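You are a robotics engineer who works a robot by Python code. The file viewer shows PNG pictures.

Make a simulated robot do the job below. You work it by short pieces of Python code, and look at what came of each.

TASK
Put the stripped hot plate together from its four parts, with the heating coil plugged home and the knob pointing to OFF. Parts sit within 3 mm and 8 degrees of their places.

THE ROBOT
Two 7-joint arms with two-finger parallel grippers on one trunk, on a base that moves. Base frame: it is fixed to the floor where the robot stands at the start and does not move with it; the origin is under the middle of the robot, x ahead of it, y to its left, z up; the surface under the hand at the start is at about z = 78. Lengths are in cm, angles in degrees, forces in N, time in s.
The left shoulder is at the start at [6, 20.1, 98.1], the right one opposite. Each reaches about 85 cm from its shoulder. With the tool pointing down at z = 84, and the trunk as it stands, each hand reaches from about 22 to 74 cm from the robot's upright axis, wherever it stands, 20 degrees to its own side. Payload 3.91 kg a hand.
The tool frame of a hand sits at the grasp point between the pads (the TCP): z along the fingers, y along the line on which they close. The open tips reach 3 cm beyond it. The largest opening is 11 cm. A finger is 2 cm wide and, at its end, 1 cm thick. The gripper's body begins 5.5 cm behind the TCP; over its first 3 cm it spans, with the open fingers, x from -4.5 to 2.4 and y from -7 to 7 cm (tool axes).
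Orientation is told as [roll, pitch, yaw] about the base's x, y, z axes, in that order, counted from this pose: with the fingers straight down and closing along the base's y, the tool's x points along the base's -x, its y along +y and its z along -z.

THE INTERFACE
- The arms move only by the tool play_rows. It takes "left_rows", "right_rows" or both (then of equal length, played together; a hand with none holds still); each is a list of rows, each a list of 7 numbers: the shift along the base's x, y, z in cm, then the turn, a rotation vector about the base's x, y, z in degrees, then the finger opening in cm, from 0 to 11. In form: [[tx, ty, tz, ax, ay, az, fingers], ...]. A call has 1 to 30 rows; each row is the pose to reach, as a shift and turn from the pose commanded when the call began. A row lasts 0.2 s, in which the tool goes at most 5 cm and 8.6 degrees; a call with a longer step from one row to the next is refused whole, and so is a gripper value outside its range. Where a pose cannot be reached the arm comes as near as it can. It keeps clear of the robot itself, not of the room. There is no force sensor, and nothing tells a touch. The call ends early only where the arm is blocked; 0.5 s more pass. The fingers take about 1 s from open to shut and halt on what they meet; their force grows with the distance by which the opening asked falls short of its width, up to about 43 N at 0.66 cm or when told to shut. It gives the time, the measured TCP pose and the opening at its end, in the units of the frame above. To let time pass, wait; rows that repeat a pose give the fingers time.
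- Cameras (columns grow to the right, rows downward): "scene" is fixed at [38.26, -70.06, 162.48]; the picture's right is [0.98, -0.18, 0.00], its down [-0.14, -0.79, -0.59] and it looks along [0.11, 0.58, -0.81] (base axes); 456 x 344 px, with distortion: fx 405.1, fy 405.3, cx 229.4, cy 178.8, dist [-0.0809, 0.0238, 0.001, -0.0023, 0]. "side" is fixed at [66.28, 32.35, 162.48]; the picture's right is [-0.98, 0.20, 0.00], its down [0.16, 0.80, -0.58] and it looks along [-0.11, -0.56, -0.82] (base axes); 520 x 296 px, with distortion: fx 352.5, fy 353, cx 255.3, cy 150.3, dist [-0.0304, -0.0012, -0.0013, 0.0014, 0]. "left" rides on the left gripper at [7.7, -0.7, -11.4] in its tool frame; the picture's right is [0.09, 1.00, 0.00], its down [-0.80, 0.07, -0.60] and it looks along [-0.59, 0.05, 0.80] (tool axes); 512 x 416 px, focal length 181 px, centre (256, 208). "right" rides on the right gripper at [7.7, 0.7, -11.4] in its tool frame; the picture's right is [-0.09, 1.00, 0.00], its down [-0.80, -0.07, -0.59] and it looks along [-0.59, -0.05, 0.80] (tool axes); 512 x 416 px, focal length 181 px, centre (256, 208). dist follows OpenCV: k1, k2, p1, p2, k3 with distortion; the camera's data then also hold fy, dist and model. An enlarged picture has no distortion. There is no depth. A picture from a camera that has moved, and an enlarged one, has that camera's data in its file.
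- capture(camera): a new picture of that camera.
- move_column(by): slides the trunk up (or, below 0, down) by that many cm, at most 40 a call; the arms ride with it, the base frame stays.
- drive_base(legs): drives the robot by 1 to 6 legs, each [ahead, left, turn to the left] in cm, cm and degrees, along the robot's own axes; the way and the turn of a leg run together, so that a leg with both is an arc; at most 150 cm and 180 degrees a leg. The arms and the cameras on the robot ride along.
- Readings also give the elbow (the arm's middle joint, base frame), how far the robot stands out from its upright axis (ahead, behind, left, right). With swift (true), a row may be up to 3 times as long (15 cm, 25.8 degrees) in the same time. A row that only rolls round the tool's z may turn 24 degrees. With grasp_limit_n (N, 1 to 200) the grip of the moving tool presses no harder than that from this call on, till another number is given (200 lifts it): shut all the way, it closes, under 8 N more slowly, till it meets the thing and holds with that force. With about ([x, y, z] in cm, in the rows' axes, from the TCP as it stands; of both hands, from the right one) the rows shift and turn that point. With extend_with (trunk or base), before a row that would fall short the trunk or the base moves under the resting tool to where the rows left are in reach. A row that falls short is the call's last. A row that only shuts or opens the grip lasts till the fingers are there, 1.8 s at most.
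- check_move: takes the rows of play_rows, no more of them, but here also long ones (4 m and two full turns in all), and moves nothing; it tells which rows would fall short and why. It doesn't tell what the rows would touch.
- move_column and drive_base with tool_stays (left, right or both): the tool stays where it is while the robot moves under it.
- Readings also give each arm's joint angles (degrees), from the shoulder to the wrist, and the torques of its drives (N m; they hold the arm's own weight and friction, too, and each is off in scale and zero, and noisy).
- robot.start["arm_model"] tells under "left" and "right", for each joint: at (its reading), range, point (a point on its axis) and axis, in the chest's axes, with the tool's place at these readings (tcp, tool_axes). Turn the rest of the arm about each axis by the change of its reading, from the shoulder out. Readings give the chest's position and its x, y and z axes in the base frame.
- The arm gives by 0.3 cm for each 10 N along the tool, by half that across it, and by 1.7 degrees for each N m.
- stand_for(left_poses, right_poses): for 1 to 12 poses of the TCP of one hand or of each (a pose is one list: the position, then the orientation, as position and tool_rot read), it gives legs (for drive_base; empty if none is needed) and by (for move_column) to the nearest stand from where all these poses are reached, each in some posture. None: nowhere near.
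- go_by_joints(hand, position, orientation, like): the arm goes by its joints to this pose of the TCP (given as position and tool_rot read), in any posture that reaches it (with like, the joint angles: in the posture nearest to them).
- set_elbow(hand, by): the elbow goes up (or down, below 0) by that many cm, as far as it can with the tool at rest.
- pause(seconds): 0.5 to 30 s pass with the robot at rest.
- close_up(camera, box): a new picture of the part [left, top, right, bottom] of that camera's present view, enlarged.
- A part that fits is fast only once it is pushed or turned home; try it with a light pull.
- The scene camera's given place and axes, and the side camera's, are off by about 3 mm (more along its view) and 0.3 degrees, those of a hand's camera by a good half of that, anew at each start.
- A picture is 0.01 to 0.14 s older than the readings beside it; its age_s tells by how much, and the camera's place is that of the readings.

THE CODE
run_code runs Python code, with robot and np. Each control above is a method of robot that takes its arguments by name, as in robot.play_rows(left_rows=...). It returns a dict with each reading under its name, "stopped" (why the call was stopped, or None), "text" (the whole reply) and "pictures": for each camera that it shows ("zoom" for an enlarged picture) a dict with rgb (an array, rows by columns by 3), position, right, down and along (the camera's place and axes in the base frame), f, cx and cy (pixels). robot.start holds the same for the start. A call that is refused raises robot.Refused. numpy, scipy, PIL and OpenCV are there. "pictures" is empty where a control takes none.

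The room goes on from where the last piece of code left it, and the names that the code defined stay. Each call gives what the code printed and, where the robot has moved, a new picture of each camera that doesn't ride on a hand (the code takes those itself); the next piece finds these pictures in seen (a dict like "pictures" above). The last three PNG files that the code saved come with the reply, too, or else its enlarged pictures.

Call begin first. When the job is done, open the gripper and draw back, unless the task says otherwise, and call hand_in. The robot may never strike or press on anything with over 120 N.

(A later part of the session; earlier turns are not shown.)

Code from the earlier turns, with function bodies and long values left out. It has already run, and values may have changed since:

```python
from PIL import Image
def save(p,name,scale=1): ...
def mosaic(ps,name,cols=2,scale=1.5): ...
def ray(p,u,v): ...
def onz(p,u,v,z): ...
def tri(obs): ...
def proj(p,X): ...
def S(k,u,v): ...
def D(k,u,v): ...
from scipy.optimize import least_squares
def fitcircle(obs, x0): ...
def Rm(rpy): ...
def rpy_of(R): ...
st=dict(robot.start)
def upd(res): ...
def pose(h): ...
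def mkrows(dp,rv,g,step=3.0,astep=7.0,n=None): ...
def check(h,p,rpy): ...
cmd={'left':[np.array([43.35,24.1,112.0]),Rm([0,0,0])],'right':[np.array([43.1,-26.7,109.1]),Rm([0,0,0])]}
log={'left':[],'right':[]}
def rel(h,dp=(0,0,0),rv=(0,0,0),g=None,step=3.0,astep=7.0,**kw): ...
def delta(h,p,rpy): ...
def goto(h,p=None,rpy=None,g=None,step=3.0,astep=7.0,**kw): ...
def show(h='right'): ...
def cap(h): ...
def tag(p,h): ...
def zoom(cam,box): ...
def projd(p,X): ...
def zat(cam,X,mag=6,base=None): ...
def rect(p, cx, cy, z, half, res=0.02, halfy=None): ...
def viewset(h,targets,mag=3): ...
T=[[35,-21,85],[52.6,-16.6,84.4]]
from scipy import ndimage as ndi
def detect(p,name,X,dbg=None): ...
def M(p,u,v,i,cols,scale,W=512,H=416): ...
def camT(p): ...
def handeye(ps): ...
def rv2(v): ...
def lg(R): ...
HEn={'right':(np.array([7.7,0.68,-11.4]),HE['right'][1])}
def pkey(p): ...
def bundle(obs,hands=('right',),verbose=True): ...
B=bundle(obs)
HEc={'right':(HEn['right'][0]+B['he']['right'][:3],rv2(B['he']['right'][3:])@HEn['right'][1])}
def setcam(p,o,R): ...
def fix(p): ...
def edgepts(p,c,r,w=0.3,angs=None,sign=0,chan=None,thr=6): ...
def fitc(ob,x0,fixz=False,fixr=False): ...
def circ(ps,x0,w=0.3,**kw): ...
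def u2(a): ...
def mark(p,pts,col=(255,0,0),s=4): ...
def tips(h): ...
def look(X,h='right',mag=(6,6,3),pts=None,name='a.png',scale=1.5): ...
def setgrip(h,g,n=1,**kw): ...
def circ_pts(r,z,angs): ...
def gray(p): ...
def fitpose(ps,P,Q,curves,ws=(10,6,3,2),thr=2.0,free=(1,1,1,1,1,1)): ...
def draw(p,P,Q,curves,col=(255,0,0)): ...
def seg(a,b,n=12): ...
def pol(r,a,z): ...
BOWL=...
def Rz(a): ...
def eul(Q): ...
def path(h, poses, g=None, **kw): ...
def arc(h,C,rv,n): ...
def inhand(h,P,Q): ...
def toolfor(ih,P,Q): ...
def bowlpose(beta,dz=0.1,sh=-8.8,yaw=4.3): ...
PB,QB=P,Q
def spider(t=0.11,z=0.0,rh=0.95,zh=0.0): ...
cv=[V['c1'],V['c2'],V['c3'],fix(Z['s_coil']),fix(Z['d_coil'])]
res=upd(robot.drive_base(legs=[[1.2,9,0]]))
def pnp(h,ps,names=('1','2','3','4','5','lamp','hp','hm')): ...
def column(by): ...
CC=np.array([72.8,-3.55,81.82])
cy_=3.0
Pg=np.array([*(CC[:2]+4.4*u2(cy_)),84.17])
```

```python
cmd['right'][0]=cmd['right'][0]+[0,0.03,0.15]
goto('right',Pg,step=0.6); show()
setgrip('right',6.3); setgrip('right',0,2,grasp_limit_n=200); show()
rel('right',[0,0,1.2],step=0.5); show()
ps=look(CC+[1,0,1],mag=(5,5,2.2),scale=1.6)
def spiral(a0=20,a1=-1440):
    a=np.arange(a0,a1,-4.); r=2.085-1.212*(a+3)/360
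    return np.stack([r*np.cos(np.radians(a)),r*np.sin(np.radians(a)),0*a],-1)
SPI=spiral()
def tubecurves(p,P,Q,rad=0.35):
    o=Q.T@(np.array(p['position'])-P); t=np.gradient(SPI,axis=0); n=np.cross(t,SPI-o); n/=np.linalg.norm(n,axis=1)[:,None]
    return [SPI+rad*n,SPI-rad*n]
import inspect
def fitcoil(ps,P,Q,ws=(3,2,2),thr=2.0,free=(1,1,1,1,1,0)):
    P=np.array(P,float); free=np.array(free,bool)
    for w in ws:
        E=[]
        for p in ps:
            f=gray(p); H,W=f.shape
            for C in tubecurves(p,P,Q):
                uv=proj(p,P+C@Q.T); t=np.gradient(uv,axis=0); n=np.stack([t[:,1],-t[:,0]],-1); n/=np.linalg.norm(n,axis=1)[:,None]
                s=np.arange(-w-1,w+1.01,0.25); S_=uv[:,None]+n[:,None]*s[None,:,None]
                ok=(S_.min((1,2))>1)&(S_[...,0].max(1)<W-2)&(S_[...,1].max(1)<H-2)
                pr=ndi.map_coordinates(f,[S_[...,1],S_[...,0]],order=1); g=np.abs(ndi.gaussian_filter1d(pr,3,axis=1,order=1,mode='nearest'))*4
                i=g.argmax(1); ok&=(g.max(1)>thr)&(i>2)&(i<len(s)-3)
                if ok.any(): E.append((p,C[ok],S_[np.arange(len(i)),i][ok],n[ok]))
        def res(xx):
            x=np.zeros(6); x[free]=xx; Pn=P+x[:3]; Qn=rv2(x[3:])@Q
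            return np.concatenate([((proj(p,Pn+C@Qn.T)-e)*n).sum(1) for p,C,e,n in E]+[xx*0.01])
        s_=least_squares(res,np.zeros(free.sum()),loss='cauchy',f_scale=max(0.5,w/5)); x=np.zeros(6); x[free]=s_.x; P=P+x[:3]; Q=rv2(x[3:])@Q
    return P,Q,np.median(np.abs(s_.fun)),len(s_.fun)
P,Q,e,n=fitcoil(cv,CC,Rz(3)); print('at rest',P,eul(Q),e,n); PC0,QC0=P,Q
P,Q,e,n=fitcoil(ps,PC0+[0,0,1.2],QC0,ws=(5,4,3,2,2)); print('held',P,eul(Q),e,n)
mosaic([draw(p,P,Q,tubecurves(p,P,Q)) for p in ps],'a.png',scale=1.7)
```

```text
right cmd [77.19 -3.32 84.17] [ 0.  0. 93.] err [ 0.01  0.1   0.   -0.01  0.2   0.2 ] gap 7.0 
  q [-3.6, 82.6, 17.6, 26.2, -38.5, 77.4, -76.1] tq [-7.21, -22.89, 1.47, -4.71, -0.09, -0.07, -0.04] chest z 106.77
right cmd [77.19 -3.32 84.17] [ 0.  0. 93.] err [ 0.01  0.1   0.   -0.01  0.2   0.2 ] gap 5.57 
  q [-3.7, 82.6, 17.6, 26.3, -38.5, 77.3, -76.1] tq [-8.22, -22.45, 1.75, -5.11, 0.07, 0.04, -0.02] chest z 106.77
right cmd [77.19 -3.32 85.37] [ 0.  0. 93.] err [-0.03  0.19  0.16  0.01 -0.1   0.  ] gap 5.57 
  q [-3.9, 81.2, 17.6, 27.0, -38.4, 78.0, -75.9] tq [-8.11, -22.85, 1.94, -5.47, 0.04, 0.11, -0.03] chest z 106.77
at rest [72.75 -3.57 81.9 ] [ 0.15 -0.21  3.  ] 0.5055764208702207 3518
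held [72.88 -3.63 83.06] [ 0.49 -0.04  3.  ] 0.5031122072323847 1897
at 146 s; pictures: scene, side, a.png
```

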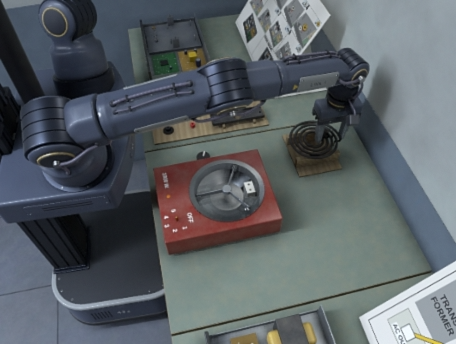

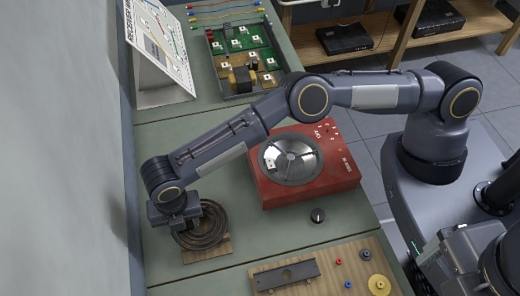

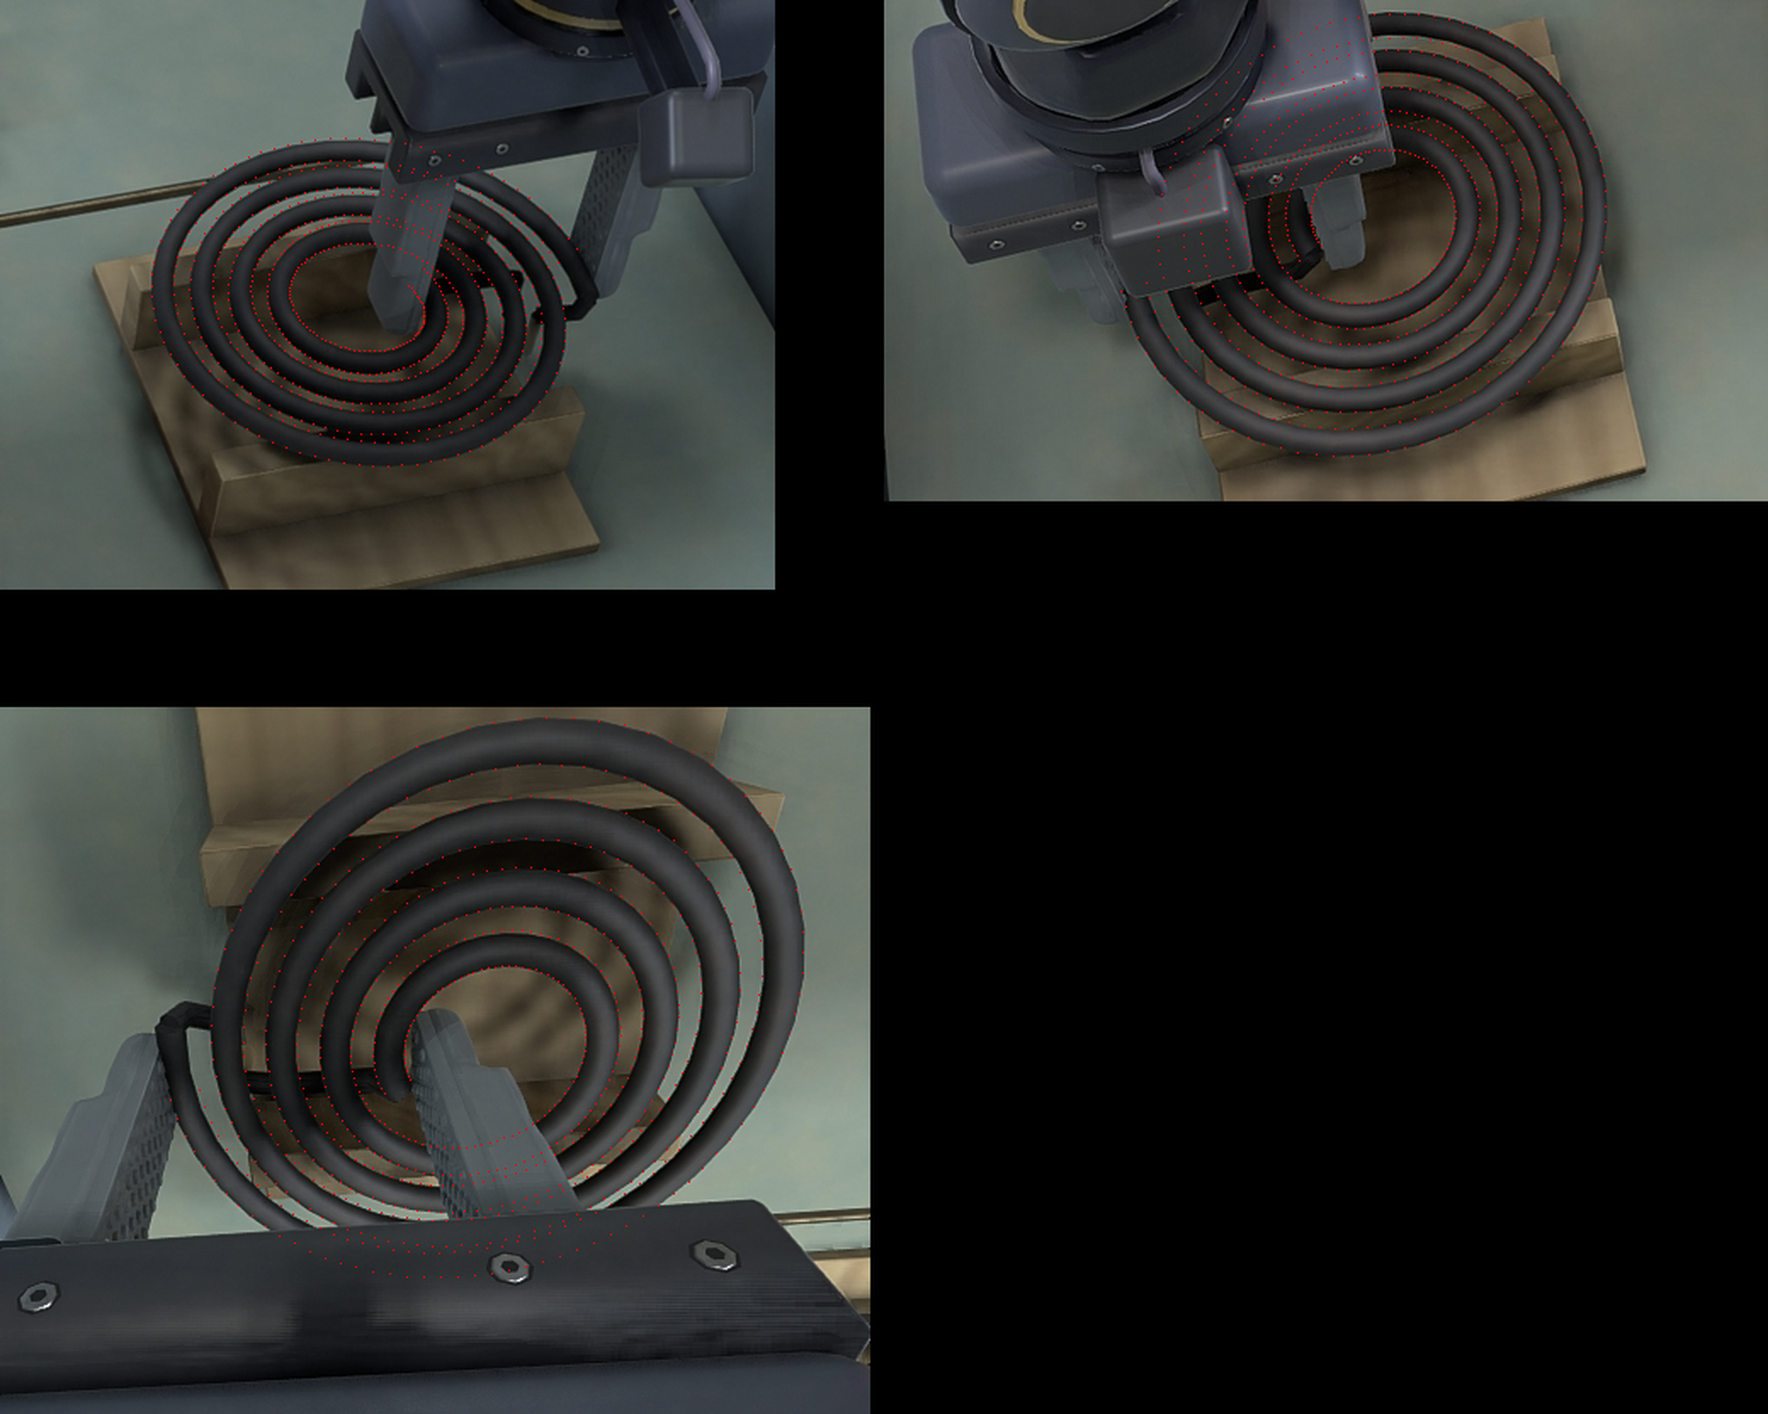

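```python
ihC=inhand('right',P,Q)
rel('right',[0,0,3],step=1); rel('right',[-3,-1,6],step=2)
Pc=np.array([47.14,-16.56,91.0]); Qc=Rz(3.3)
Pt,Qt=toolfor(ihC,Pc,Qc); goto('right',Pt+[0,0,1],Qt,step=2.5); goto('right',Pt); show()
check('left',[52.7,-1,96],[0,-40,-90])
goto('left',[50,12,106],[0,-40,-90]); goto('left',[52.7,-1,96],step=2); show('left')
c=cap('left'); 
HEn['left']=(np.array([7.7,-0.68,-11.4]),handeye([c])[1]); HEc['left']=HEn['left']
HM=(B['X']['hp']+B['X']['hm'])/2
l1=zat('left',HM+[0,0,3],3,c); l2=zat('left',HM+[0,0,3],6,c)
mosaic([c,l1,l2],'a.png',scale=1.7)
```

```text
right cmd [ 51.45 -16.21  93.3 ] [ 0.04  0.49 93.3 ] err [-0.02 -0.13  0.09 -0.1  -0.05 -0.2 ] gap 5.58 
  q [16.5, 28.0, 19.2, 109.5, -39.2, 51.2, -65.5] tq [-4.28, -14.11, 3.06, -3.99, -0.03, 0.0, -0.02] chest z 107.06
every row is in reach
left cmd [52.7 -1.  96. ] [  0. -40. -90.] err [-0.01 -0.07  0.11 -0.3  -0.08  0.06] gap 10.99 
  q [-19.5, 43.4, 4.6, 101.2, 30.9, 31.0, -93.4] tq [-2.71, -20.21, 4.73, -3.78, 0.3, -0.02, 0.07] chest z 107.05
at 157 s; pictures: scene, side, a.png
```

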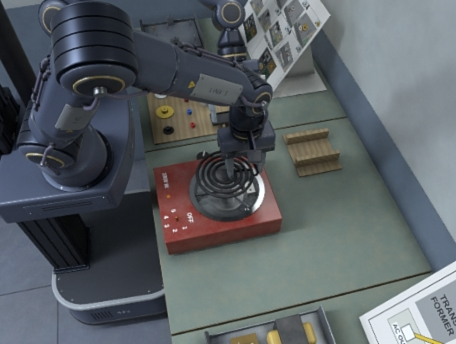

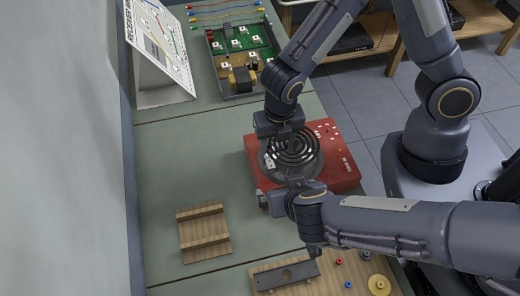

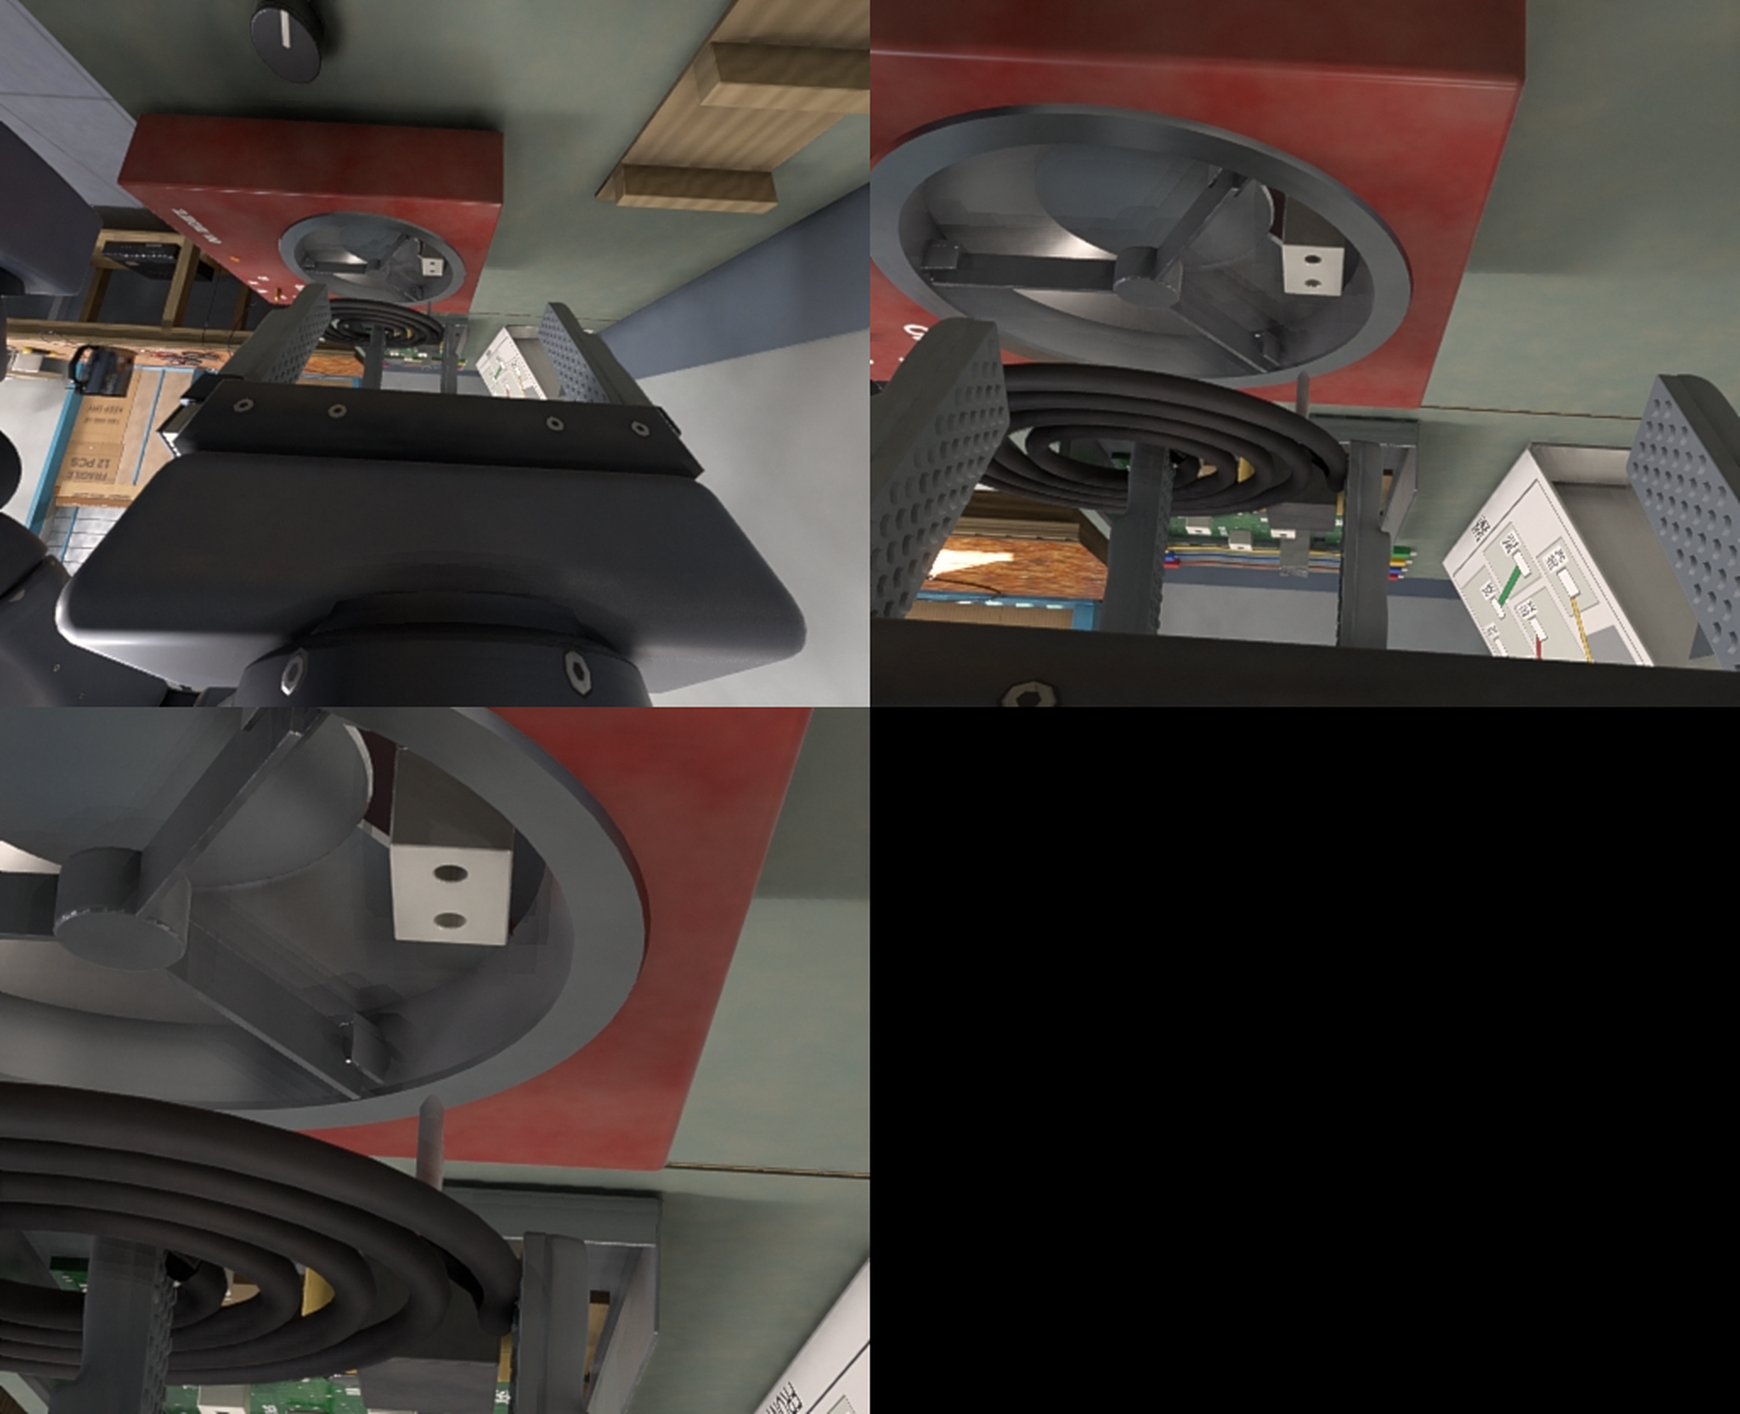

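```python
PV=[]
def pinview():
    p=zat('left',HM+[0,0,3.0],6,c); p['rt']=(cmd['right'][0].copy(),cmd['right'][1].copy()); p['rm']=pose('right'); PV.append(p); return p
pinview()
path('right',arc('right',HM,[0,0,30],6)); show(); pinview()
path('right',arc('right',HM,[0,0,32],6)); show(); pinview()
path('right',arc('right',HM,[0,0,-62],12)); show(); pinview()
def crop(p,box,s=4,gain=1.6):
    im=np.clip(p['rgb'][box[1]:box[3],box[0]:box[2]].astype(float)*gain,0,255).astype(np.uint8)
    return np.array(Image.fromarray(im).resize((im.shape[1]*s,im.shape[0]*s),Image.BICUBIC))
bx=[180,200,330,340]
mosaic([crop(p,bx,5) for p in PV],'a.png',scale=1)
ps=look(Pc+[1,0,0],mag=(5,5,2.2),name='b.png')
P,Q,e,n=fitcoil(ps,Pc,Qc,ws=(5,4,3,2,2)); print('held',P,eul(Q),e,n)
```

```text
right cmd [ 51.61 -16.85  93.3 ] [  0.04   0.49 123.3 ] err [ 0.03  0.23 -0.02  0.46  0.01 -0.3 ] gap 5.58 
  q [21.7, 28.7, 24.8, 109.1, -41.5, 52.6, -94.5] tq [-4.5, -13.49, 3.17, -4.61, -0.13, 0.09, -0.02] chest z 107.05
right cmd [ 52.11 -17.36  93.3 ] [  0.04   0.49 155.3 ] err [-0.04 -0.01  0.05  0.34  0.16 -0.3 ] gap 5.58 
  q [28.0, 30.5, 32.3, 108.0, -45.4, 55.2, -124.5] tq [-4.17, -14.05, 4.33, -4.5, 0.05, -0.05, -0.06] chest z 106.9
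right cmd [ 51.45 -16.21  93.3 ] [ 0.04  0.49 93.3 ] err [-0.05  0.02  0.08  0.11 -0.34 -0.2 ] gap 5.58 
  q [16.7, 27.8, 19.7, 109.8, -39.5, 51.0, -65.0] tq [-3.75, -14.08, 3.35, -4.09, 0.08, -0.05, -0.09] chest z 106.9
held [ 47.11 -16.56  90.94] [-0.2 -0.1  3.3] 0.25552056612633356 1900
at 164 s; pictures: scene, side, a.png, b.png
```

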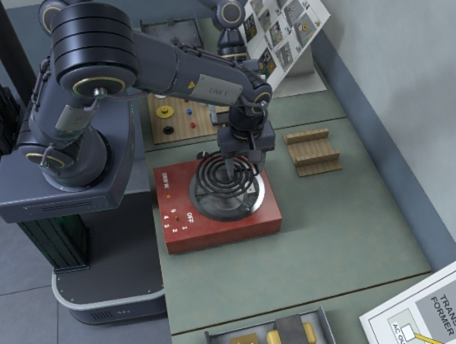

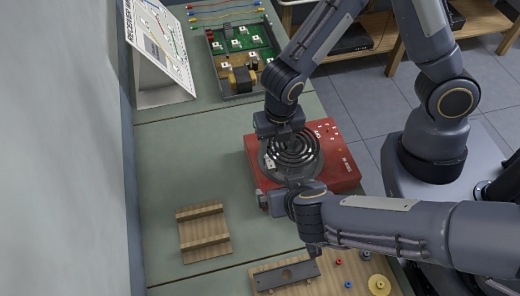

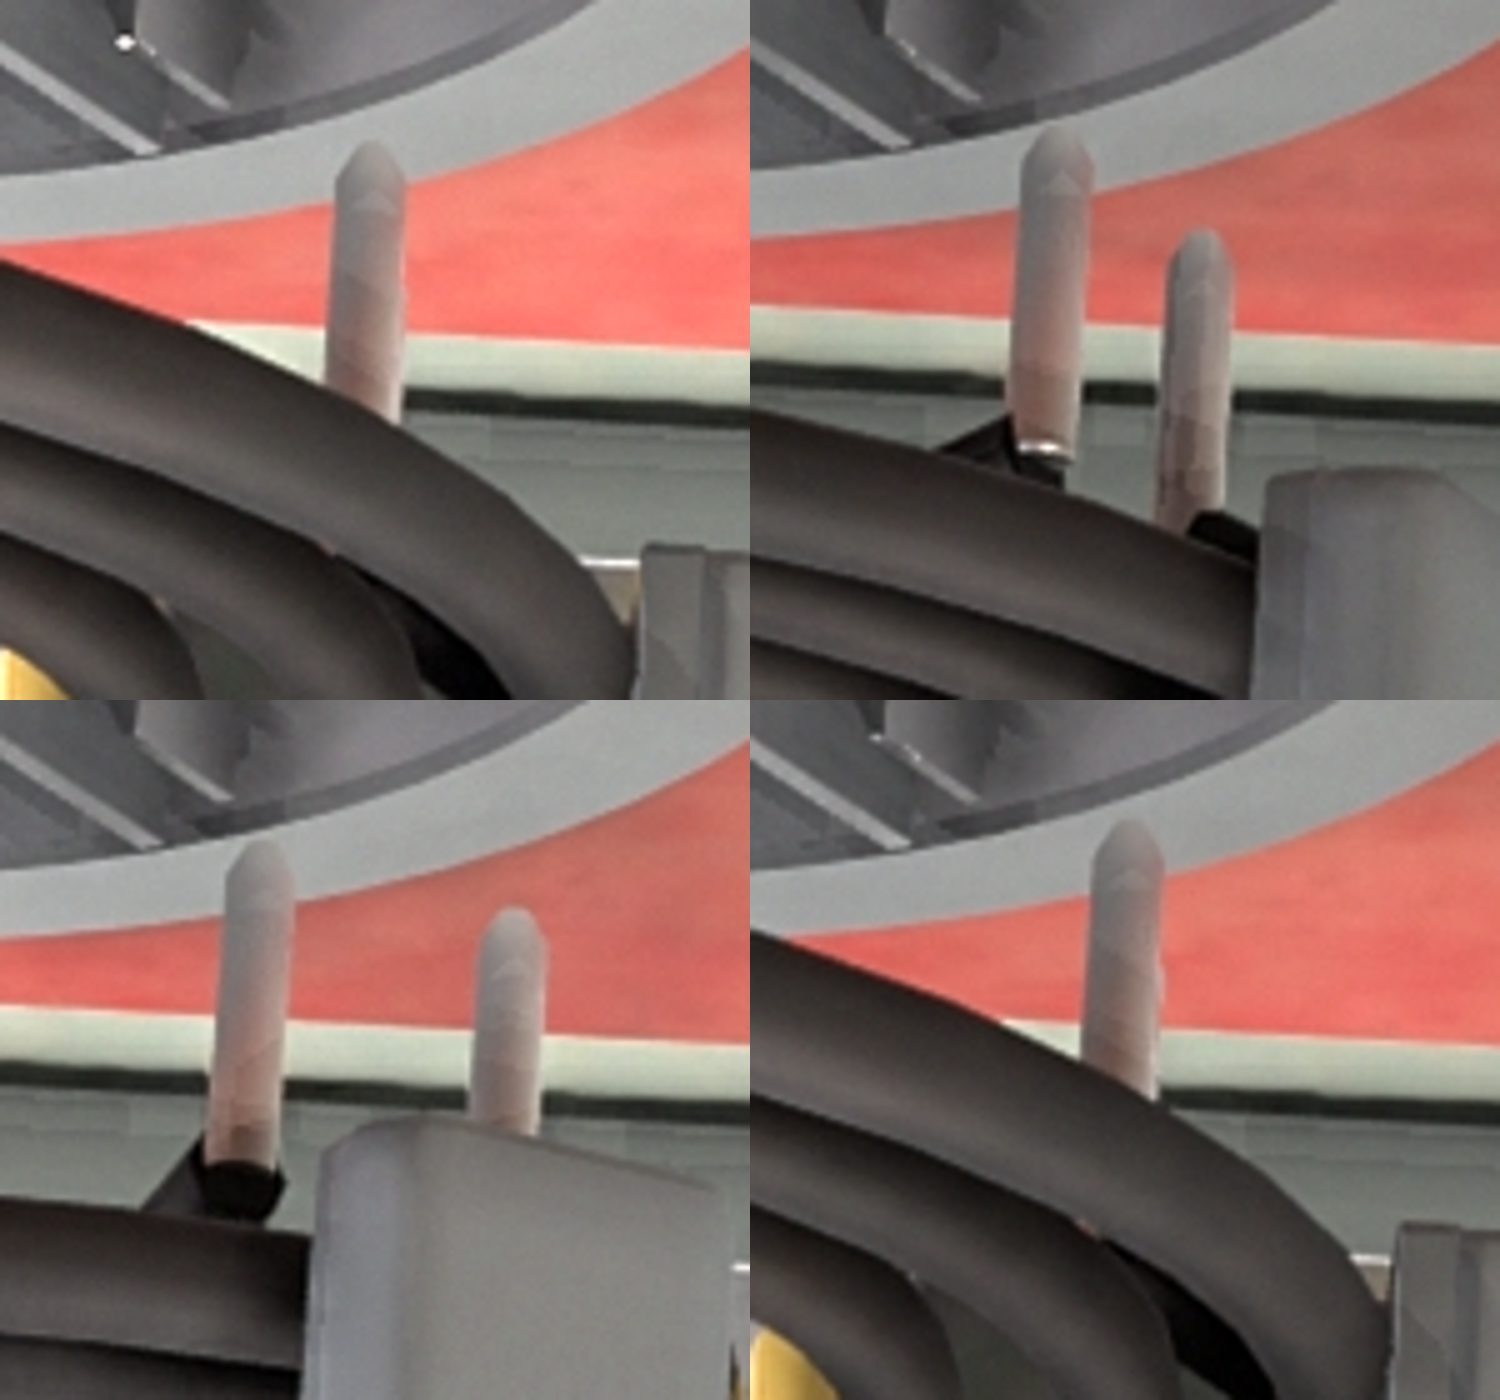

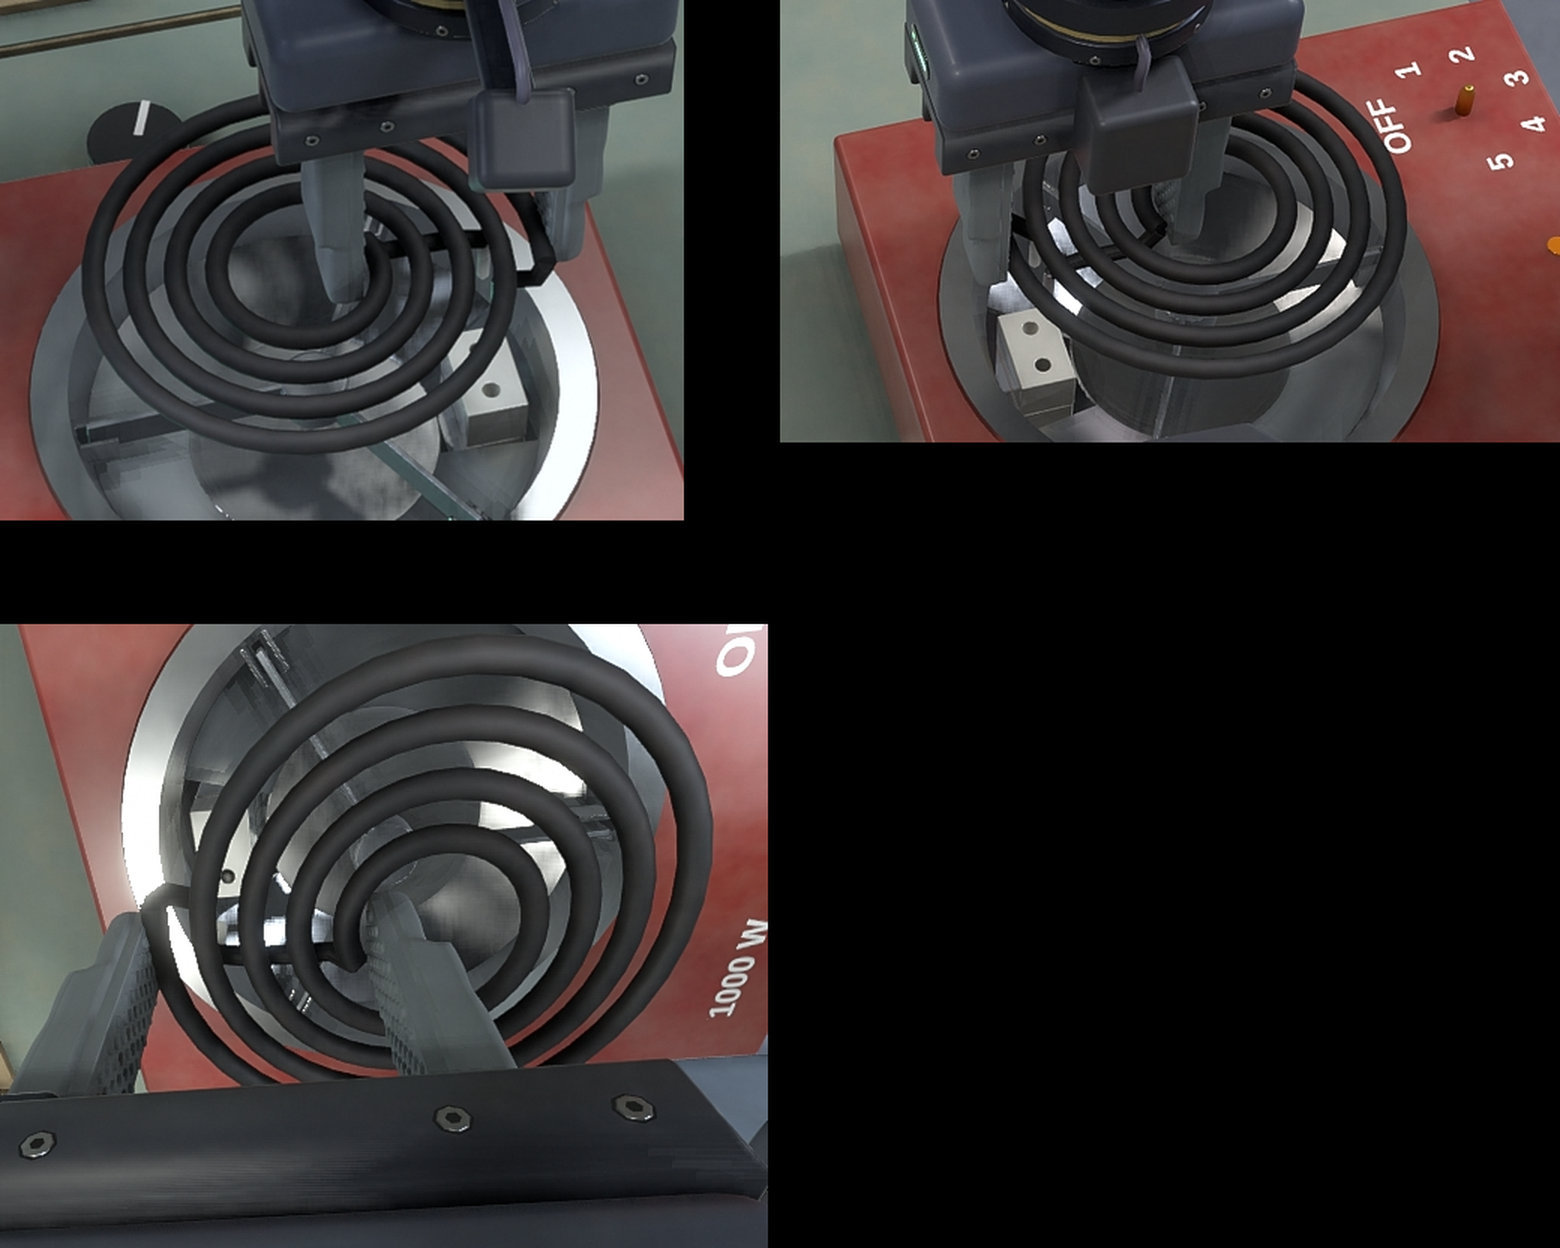

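```python
def refinecam(p,extra=()):
    # left camera pose from the bowl's rim and the two holes
    q=fix(p); o,R=camT(q)
    Pb,Qb,e,n=fitpose([q],PB,QB,[BOWL[0],BOWL[1]],ws=(8,5,3),free=(1,1,0,0,0,0))
    q=setcam(q,o-(Pb-PB),R); o,R=camT(q)
    ob=[(B['X'][nm],detect(q,nm,B['X'][nm])) for nm in ('hp','hm')]; ob=[(X,d[0]) for X,d in ob if d is not None]
    s=least_squares(lambda x:np.concatenate([(proj(setcam(q,o+x[:3],rv2(x[3:])@R),X)-uv)/0.3 for X,uv in ob]+[x[:3]/0.15,x[3:]/0.3]),np.zeros(6))
    return setcam(q,o+s.x[:3],rv2(s.x[3:])@R),len(ob),Pb-PB,s.x
PVf=[]
for p in PV:
    q,n,d,x=refinecam(p); PVf.append(q); print(n,d,x)
tipobs=[(0,0,372,141),(1,0,308,126),(1,1,453,229),(2,0,262,138),(2,1,514,206),(3,0,380,119)]
def pins_in(x): return [x[:3]+s*0.8*np.array([np.cos(np.radians(x[3])),np.sin(np.radians(x[3])),np.radians(x[4])]) for s in (-1,1)]
def res(x):
    r=[]
    for i,k,u,v in tipobs:
        Pt,Qt=PV[i]['rt']; X=Pt+x[5+3*i:8+3*i]+Qt@pins_in(x)[k]
        r+=list((proj(PVf[i],X)-[(u+.5)/5-.5+bx[0],(v+.5)/5-.5+bx[1]])/[0.4,0.8])
    return np.r_[r,x[5:]/0.03,x[4]/0.7]
s=least_squares(res,np.r_[0,-1.2,5,0,0,np.zeros(12)]); print(s.x,s.fun[:12])
pinT=pins_in(s.x); Pt,Qt=cmd['right']
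print([Pt+Qt@a for a in pinT],B['X']['hp'],B['X']['hm'])
print('in coil frame',[Q.T@(Pt+Qt@a-P) for a in pinT])
```

```text
2 [0.12 0.3  0.  ] [-0.03  0.04 -0.02 -0.01  0.02  0.01]
2 [0.12 0.43 0.  ] [-0.02  0.02 -0.03  0.06  0.03  0.02]
2 [0.13 0.33 0.  ] [-0.03  0.02 -0.02  0.06  0.03  0.06]
2 [0.12 0.27 0.  ] [-0.01  0.02 -0.02  0.02  0.01 -0.01]
[ 0.11 -1.24  5.37 -0.33  0.42 -0.02 -0.02  0.04 -0.01  0.   -0.01 -0.
  0.01 -0.03  0.02  0.   -0.01] [ 0.29 -1.12  0.09 -0.21  0.01  0.5  -0.12  0.5   0.14  0.28 -0.22  0.12]
[array([ 52.64, -15.49,  87.93]), array([ 52.74, -17.09,  87.93])] [ 52.69 -15.44  84.08] [ 52.78 -17.04  84.08]
in coil frame [array([ 5.58,  0.76, -3.02]), array([ 5.58, -0.84, -3.03])]
at 164 s; pictures: none, as the robot has not moved
```

```python
rel('right',[0.045,0.05,-3.55],step=0.7); show()
def blockview():
    p=zat('left',HM+[0,0,0.5],6,c); q=fix(p); u,v=proj(q,HM+[0,0,0.6]); b=[int(u)-70,int(v)-70,int(u)+70,int(v)+70]
    return p,b
p,b=blockview(); q,n,d,x=refinecam(p); print(n,d,x)
Pt,Qt=cmd['right']
m=mark(q,[Pt+Qt@a for a in pinT]+[B['X']['hp'],B['X']['hm']],s=2)
cr=cap('right'); r1=fix(zat('right',HM,6,cr)); s1=fix(zat('scene',HM,6)); s2=fix(zat('side',HM,6))
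mosaic([crop(q,b,6,1.3)[::-1,::-1],crop(m,b,6,1.3)[::-1,::-1]],'a.png',scale=1); mosaic([r1,s1,s2],'b.png',scale=1.7)
```

```text
right cmd [ 51.5  -16.16  89.75] [ 0.04  0.49 93.3 ] err [-0.1   0.09 -0.11  0.01 -0.34 -0.1 ] gap 5.58 
  q [16.3, 32.4, 17.0, 110.8, -43.4, 45.8, -62.1] tq [-4.86, -14.11, 3.07, -3.63, -0.1, -0.01, -0.01] chest z 106.9
1 [0.16 0.15 0.  ] [ 0.01 -0.    0.01 -0.02 -0.01  0.01]
at 165 s; pictures: scene, side, a.png, b.png
```

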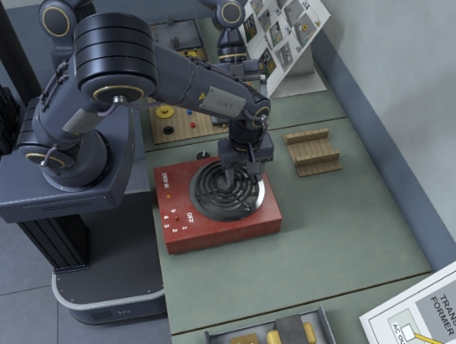

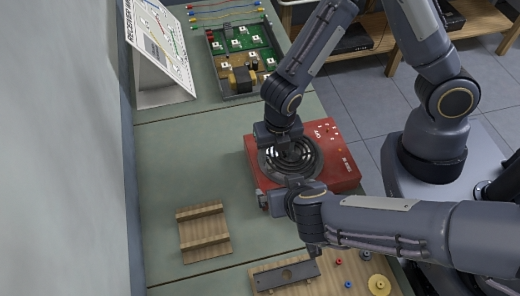

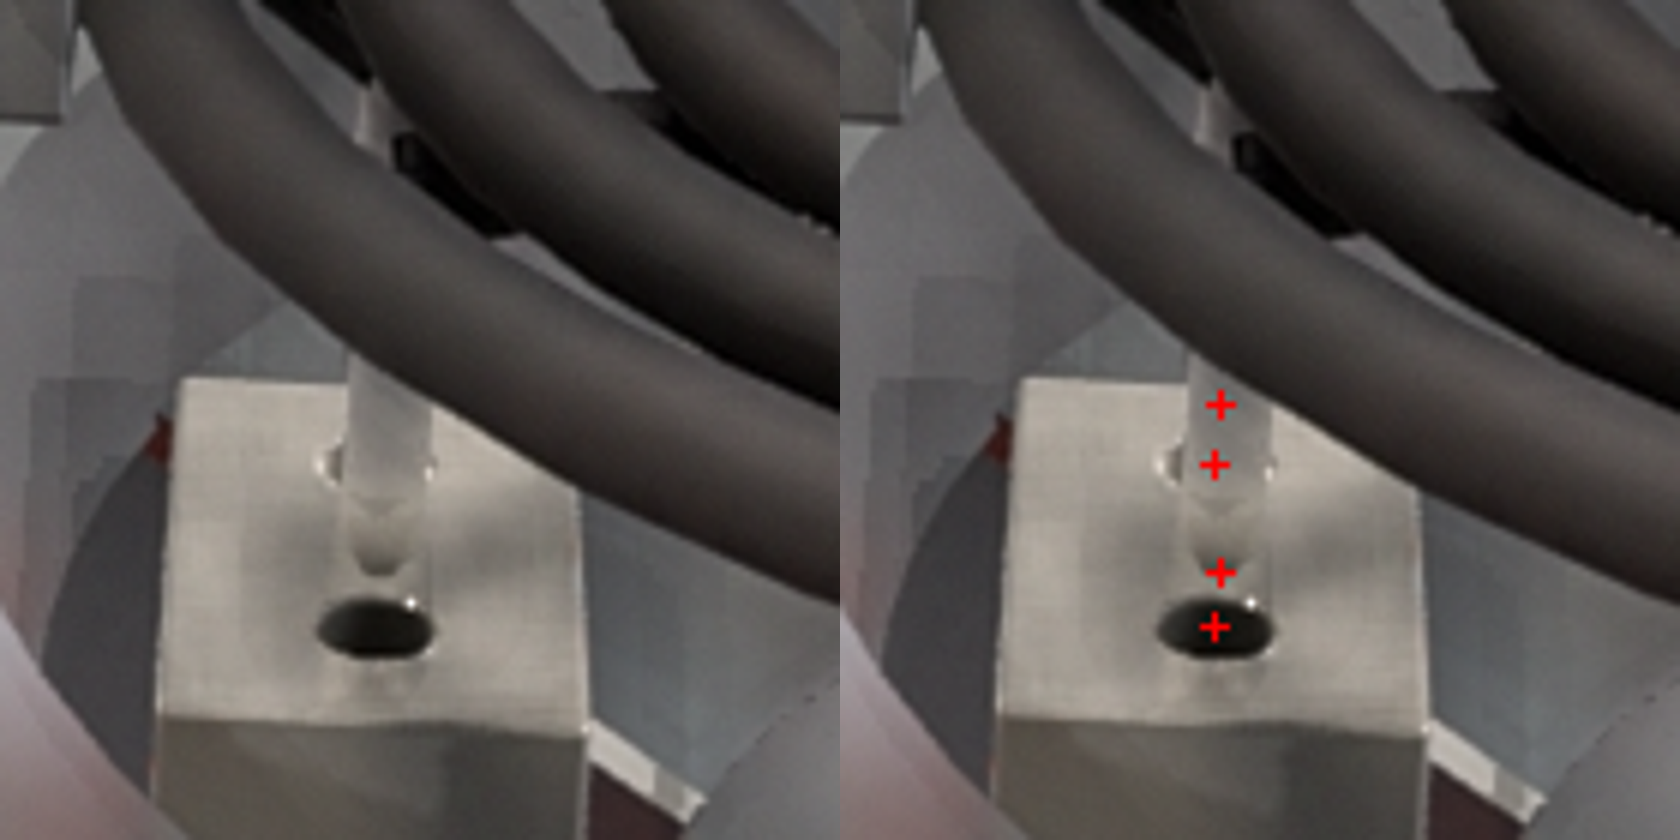

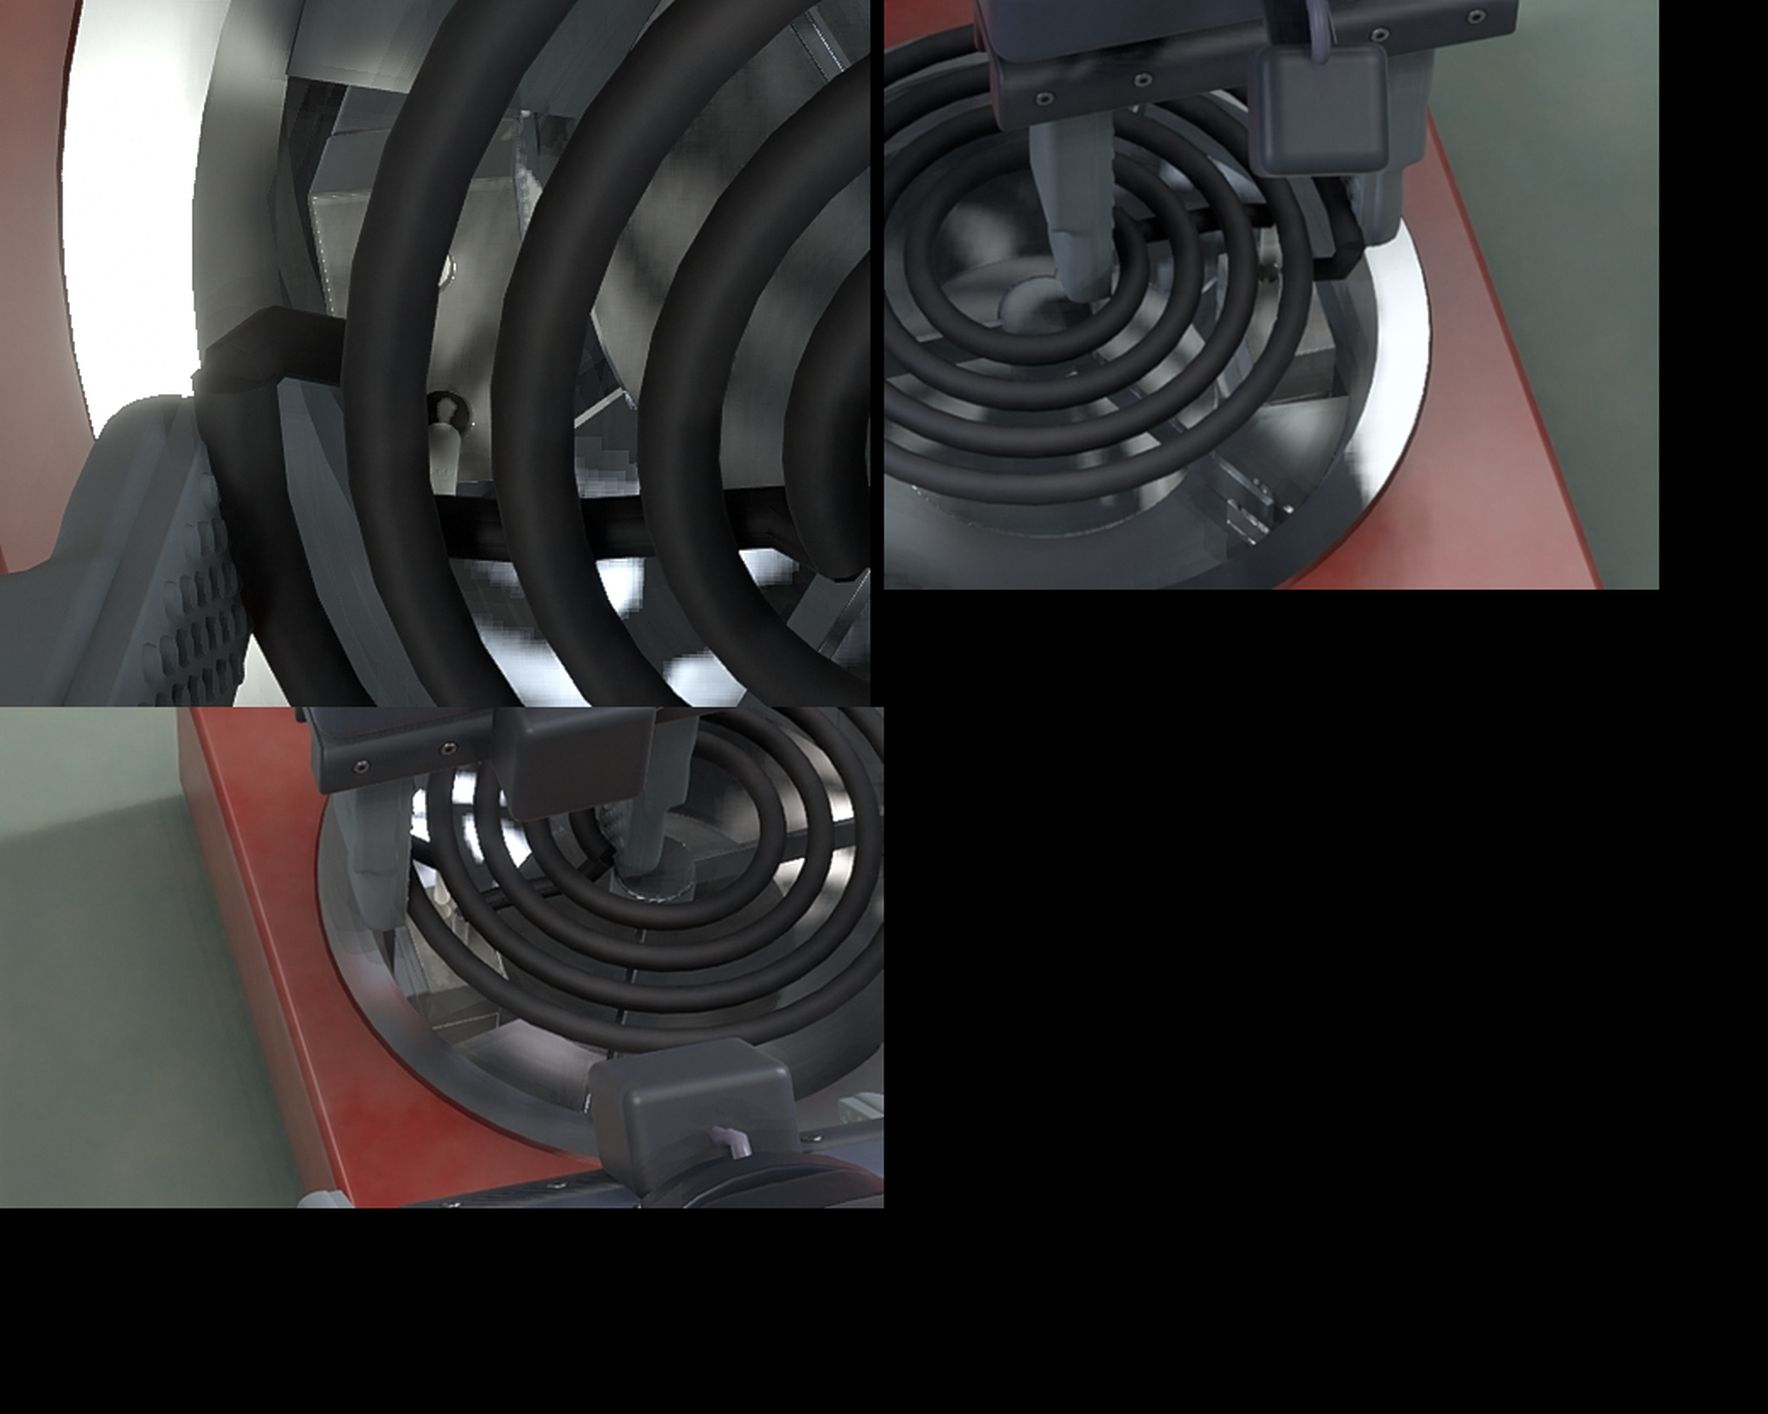

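```python
def coilstate(guess,name='b.png',h='right'):
    ps=[fix(zat('scene',[48,-16.5,86],5)),fix(zat('side',[48,-16.5,86],5)),fix(zat('right',[48,-16.5,86],2.2))]
    P,Q,e,n=fitcoil(ps,guess,Rz(3.3),ws=(5,4,3,2,2)); print('coil',P,eul(Q),round(e,2),n,'at pins z',(P+Q@[5.6,0,0])[2].round(2),'far z',(P+Q@[-6.3,0,0])[2].round(2))
    mosaic([draw(p,P,Q,tubecurves(p,P,Q)) for p in ps],name,scale=1.5); return P,Q,ps
rel('right',[0,0,-0.7],step=0.2); show(); p1,b=blockview(); P,Q,ps=coilstate([47.17,-16.5,86.7]); print(cmd['right'][0][2]-P[2])
if abs(cmd['right'][0][2]-P[2]-2.36)<0.12:
    rel('right',[0,0,-0.65],step=0.2); show(); p2,b=blockview(); P,Q,ps=coilstate([47.17,-16.5,86.05]); print(cmd['right'][0][2]-P[2])
else: p2=p1
mosaic([crop(p1,b,6,1.5)[::-1,::-1],crop(p2,b,6,1.5)[::-1,::-1]],'a.png',scale=1)
```

```text
right cmd [ 51.5  -16.16  89.05] [ 0.04  0.49 93.3 ] err [ 0.03  0.15 -0.01  0.11 -0.34 -0.2 ] gap 5.58 
  q [16.3, 33.2, 16.5, 110.8, -44.1, 44.9, -61.7] tq [-4.09, -13.9, 3.25, -3.89, -0.06, 0.02, -0.09] chest z 106.9
coil [ 47.16 -16.49  86.71] [-0.07 -0.63  3.3 ] 0.5 1852 at pins z 86.77 far z 86.64
2.347102015577832
right cmd [ 51.5  -16.16  88.4 ] [ 0.04  0.49 93.3 ] err [-0.17  0.09  0.02  0.01 -0.34 -0.2 ] gap 5.58 
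  q [16.0, 34.1, 15.9, 111.0, -44.9, 44.0, -60.9] tq [-3.37, -13.91, 2.88, -3.28, -0.01, 0.07, -0.15] chest z 106.9
coil [ 47.12 -16.45  86.05] [-0.54 -0.27  3.3 ] 0.52 1839 at pins z 86.07 far z 86.02
2.3549989731798604
at 168 s; pictures: scene, side, b.png, a.png
```

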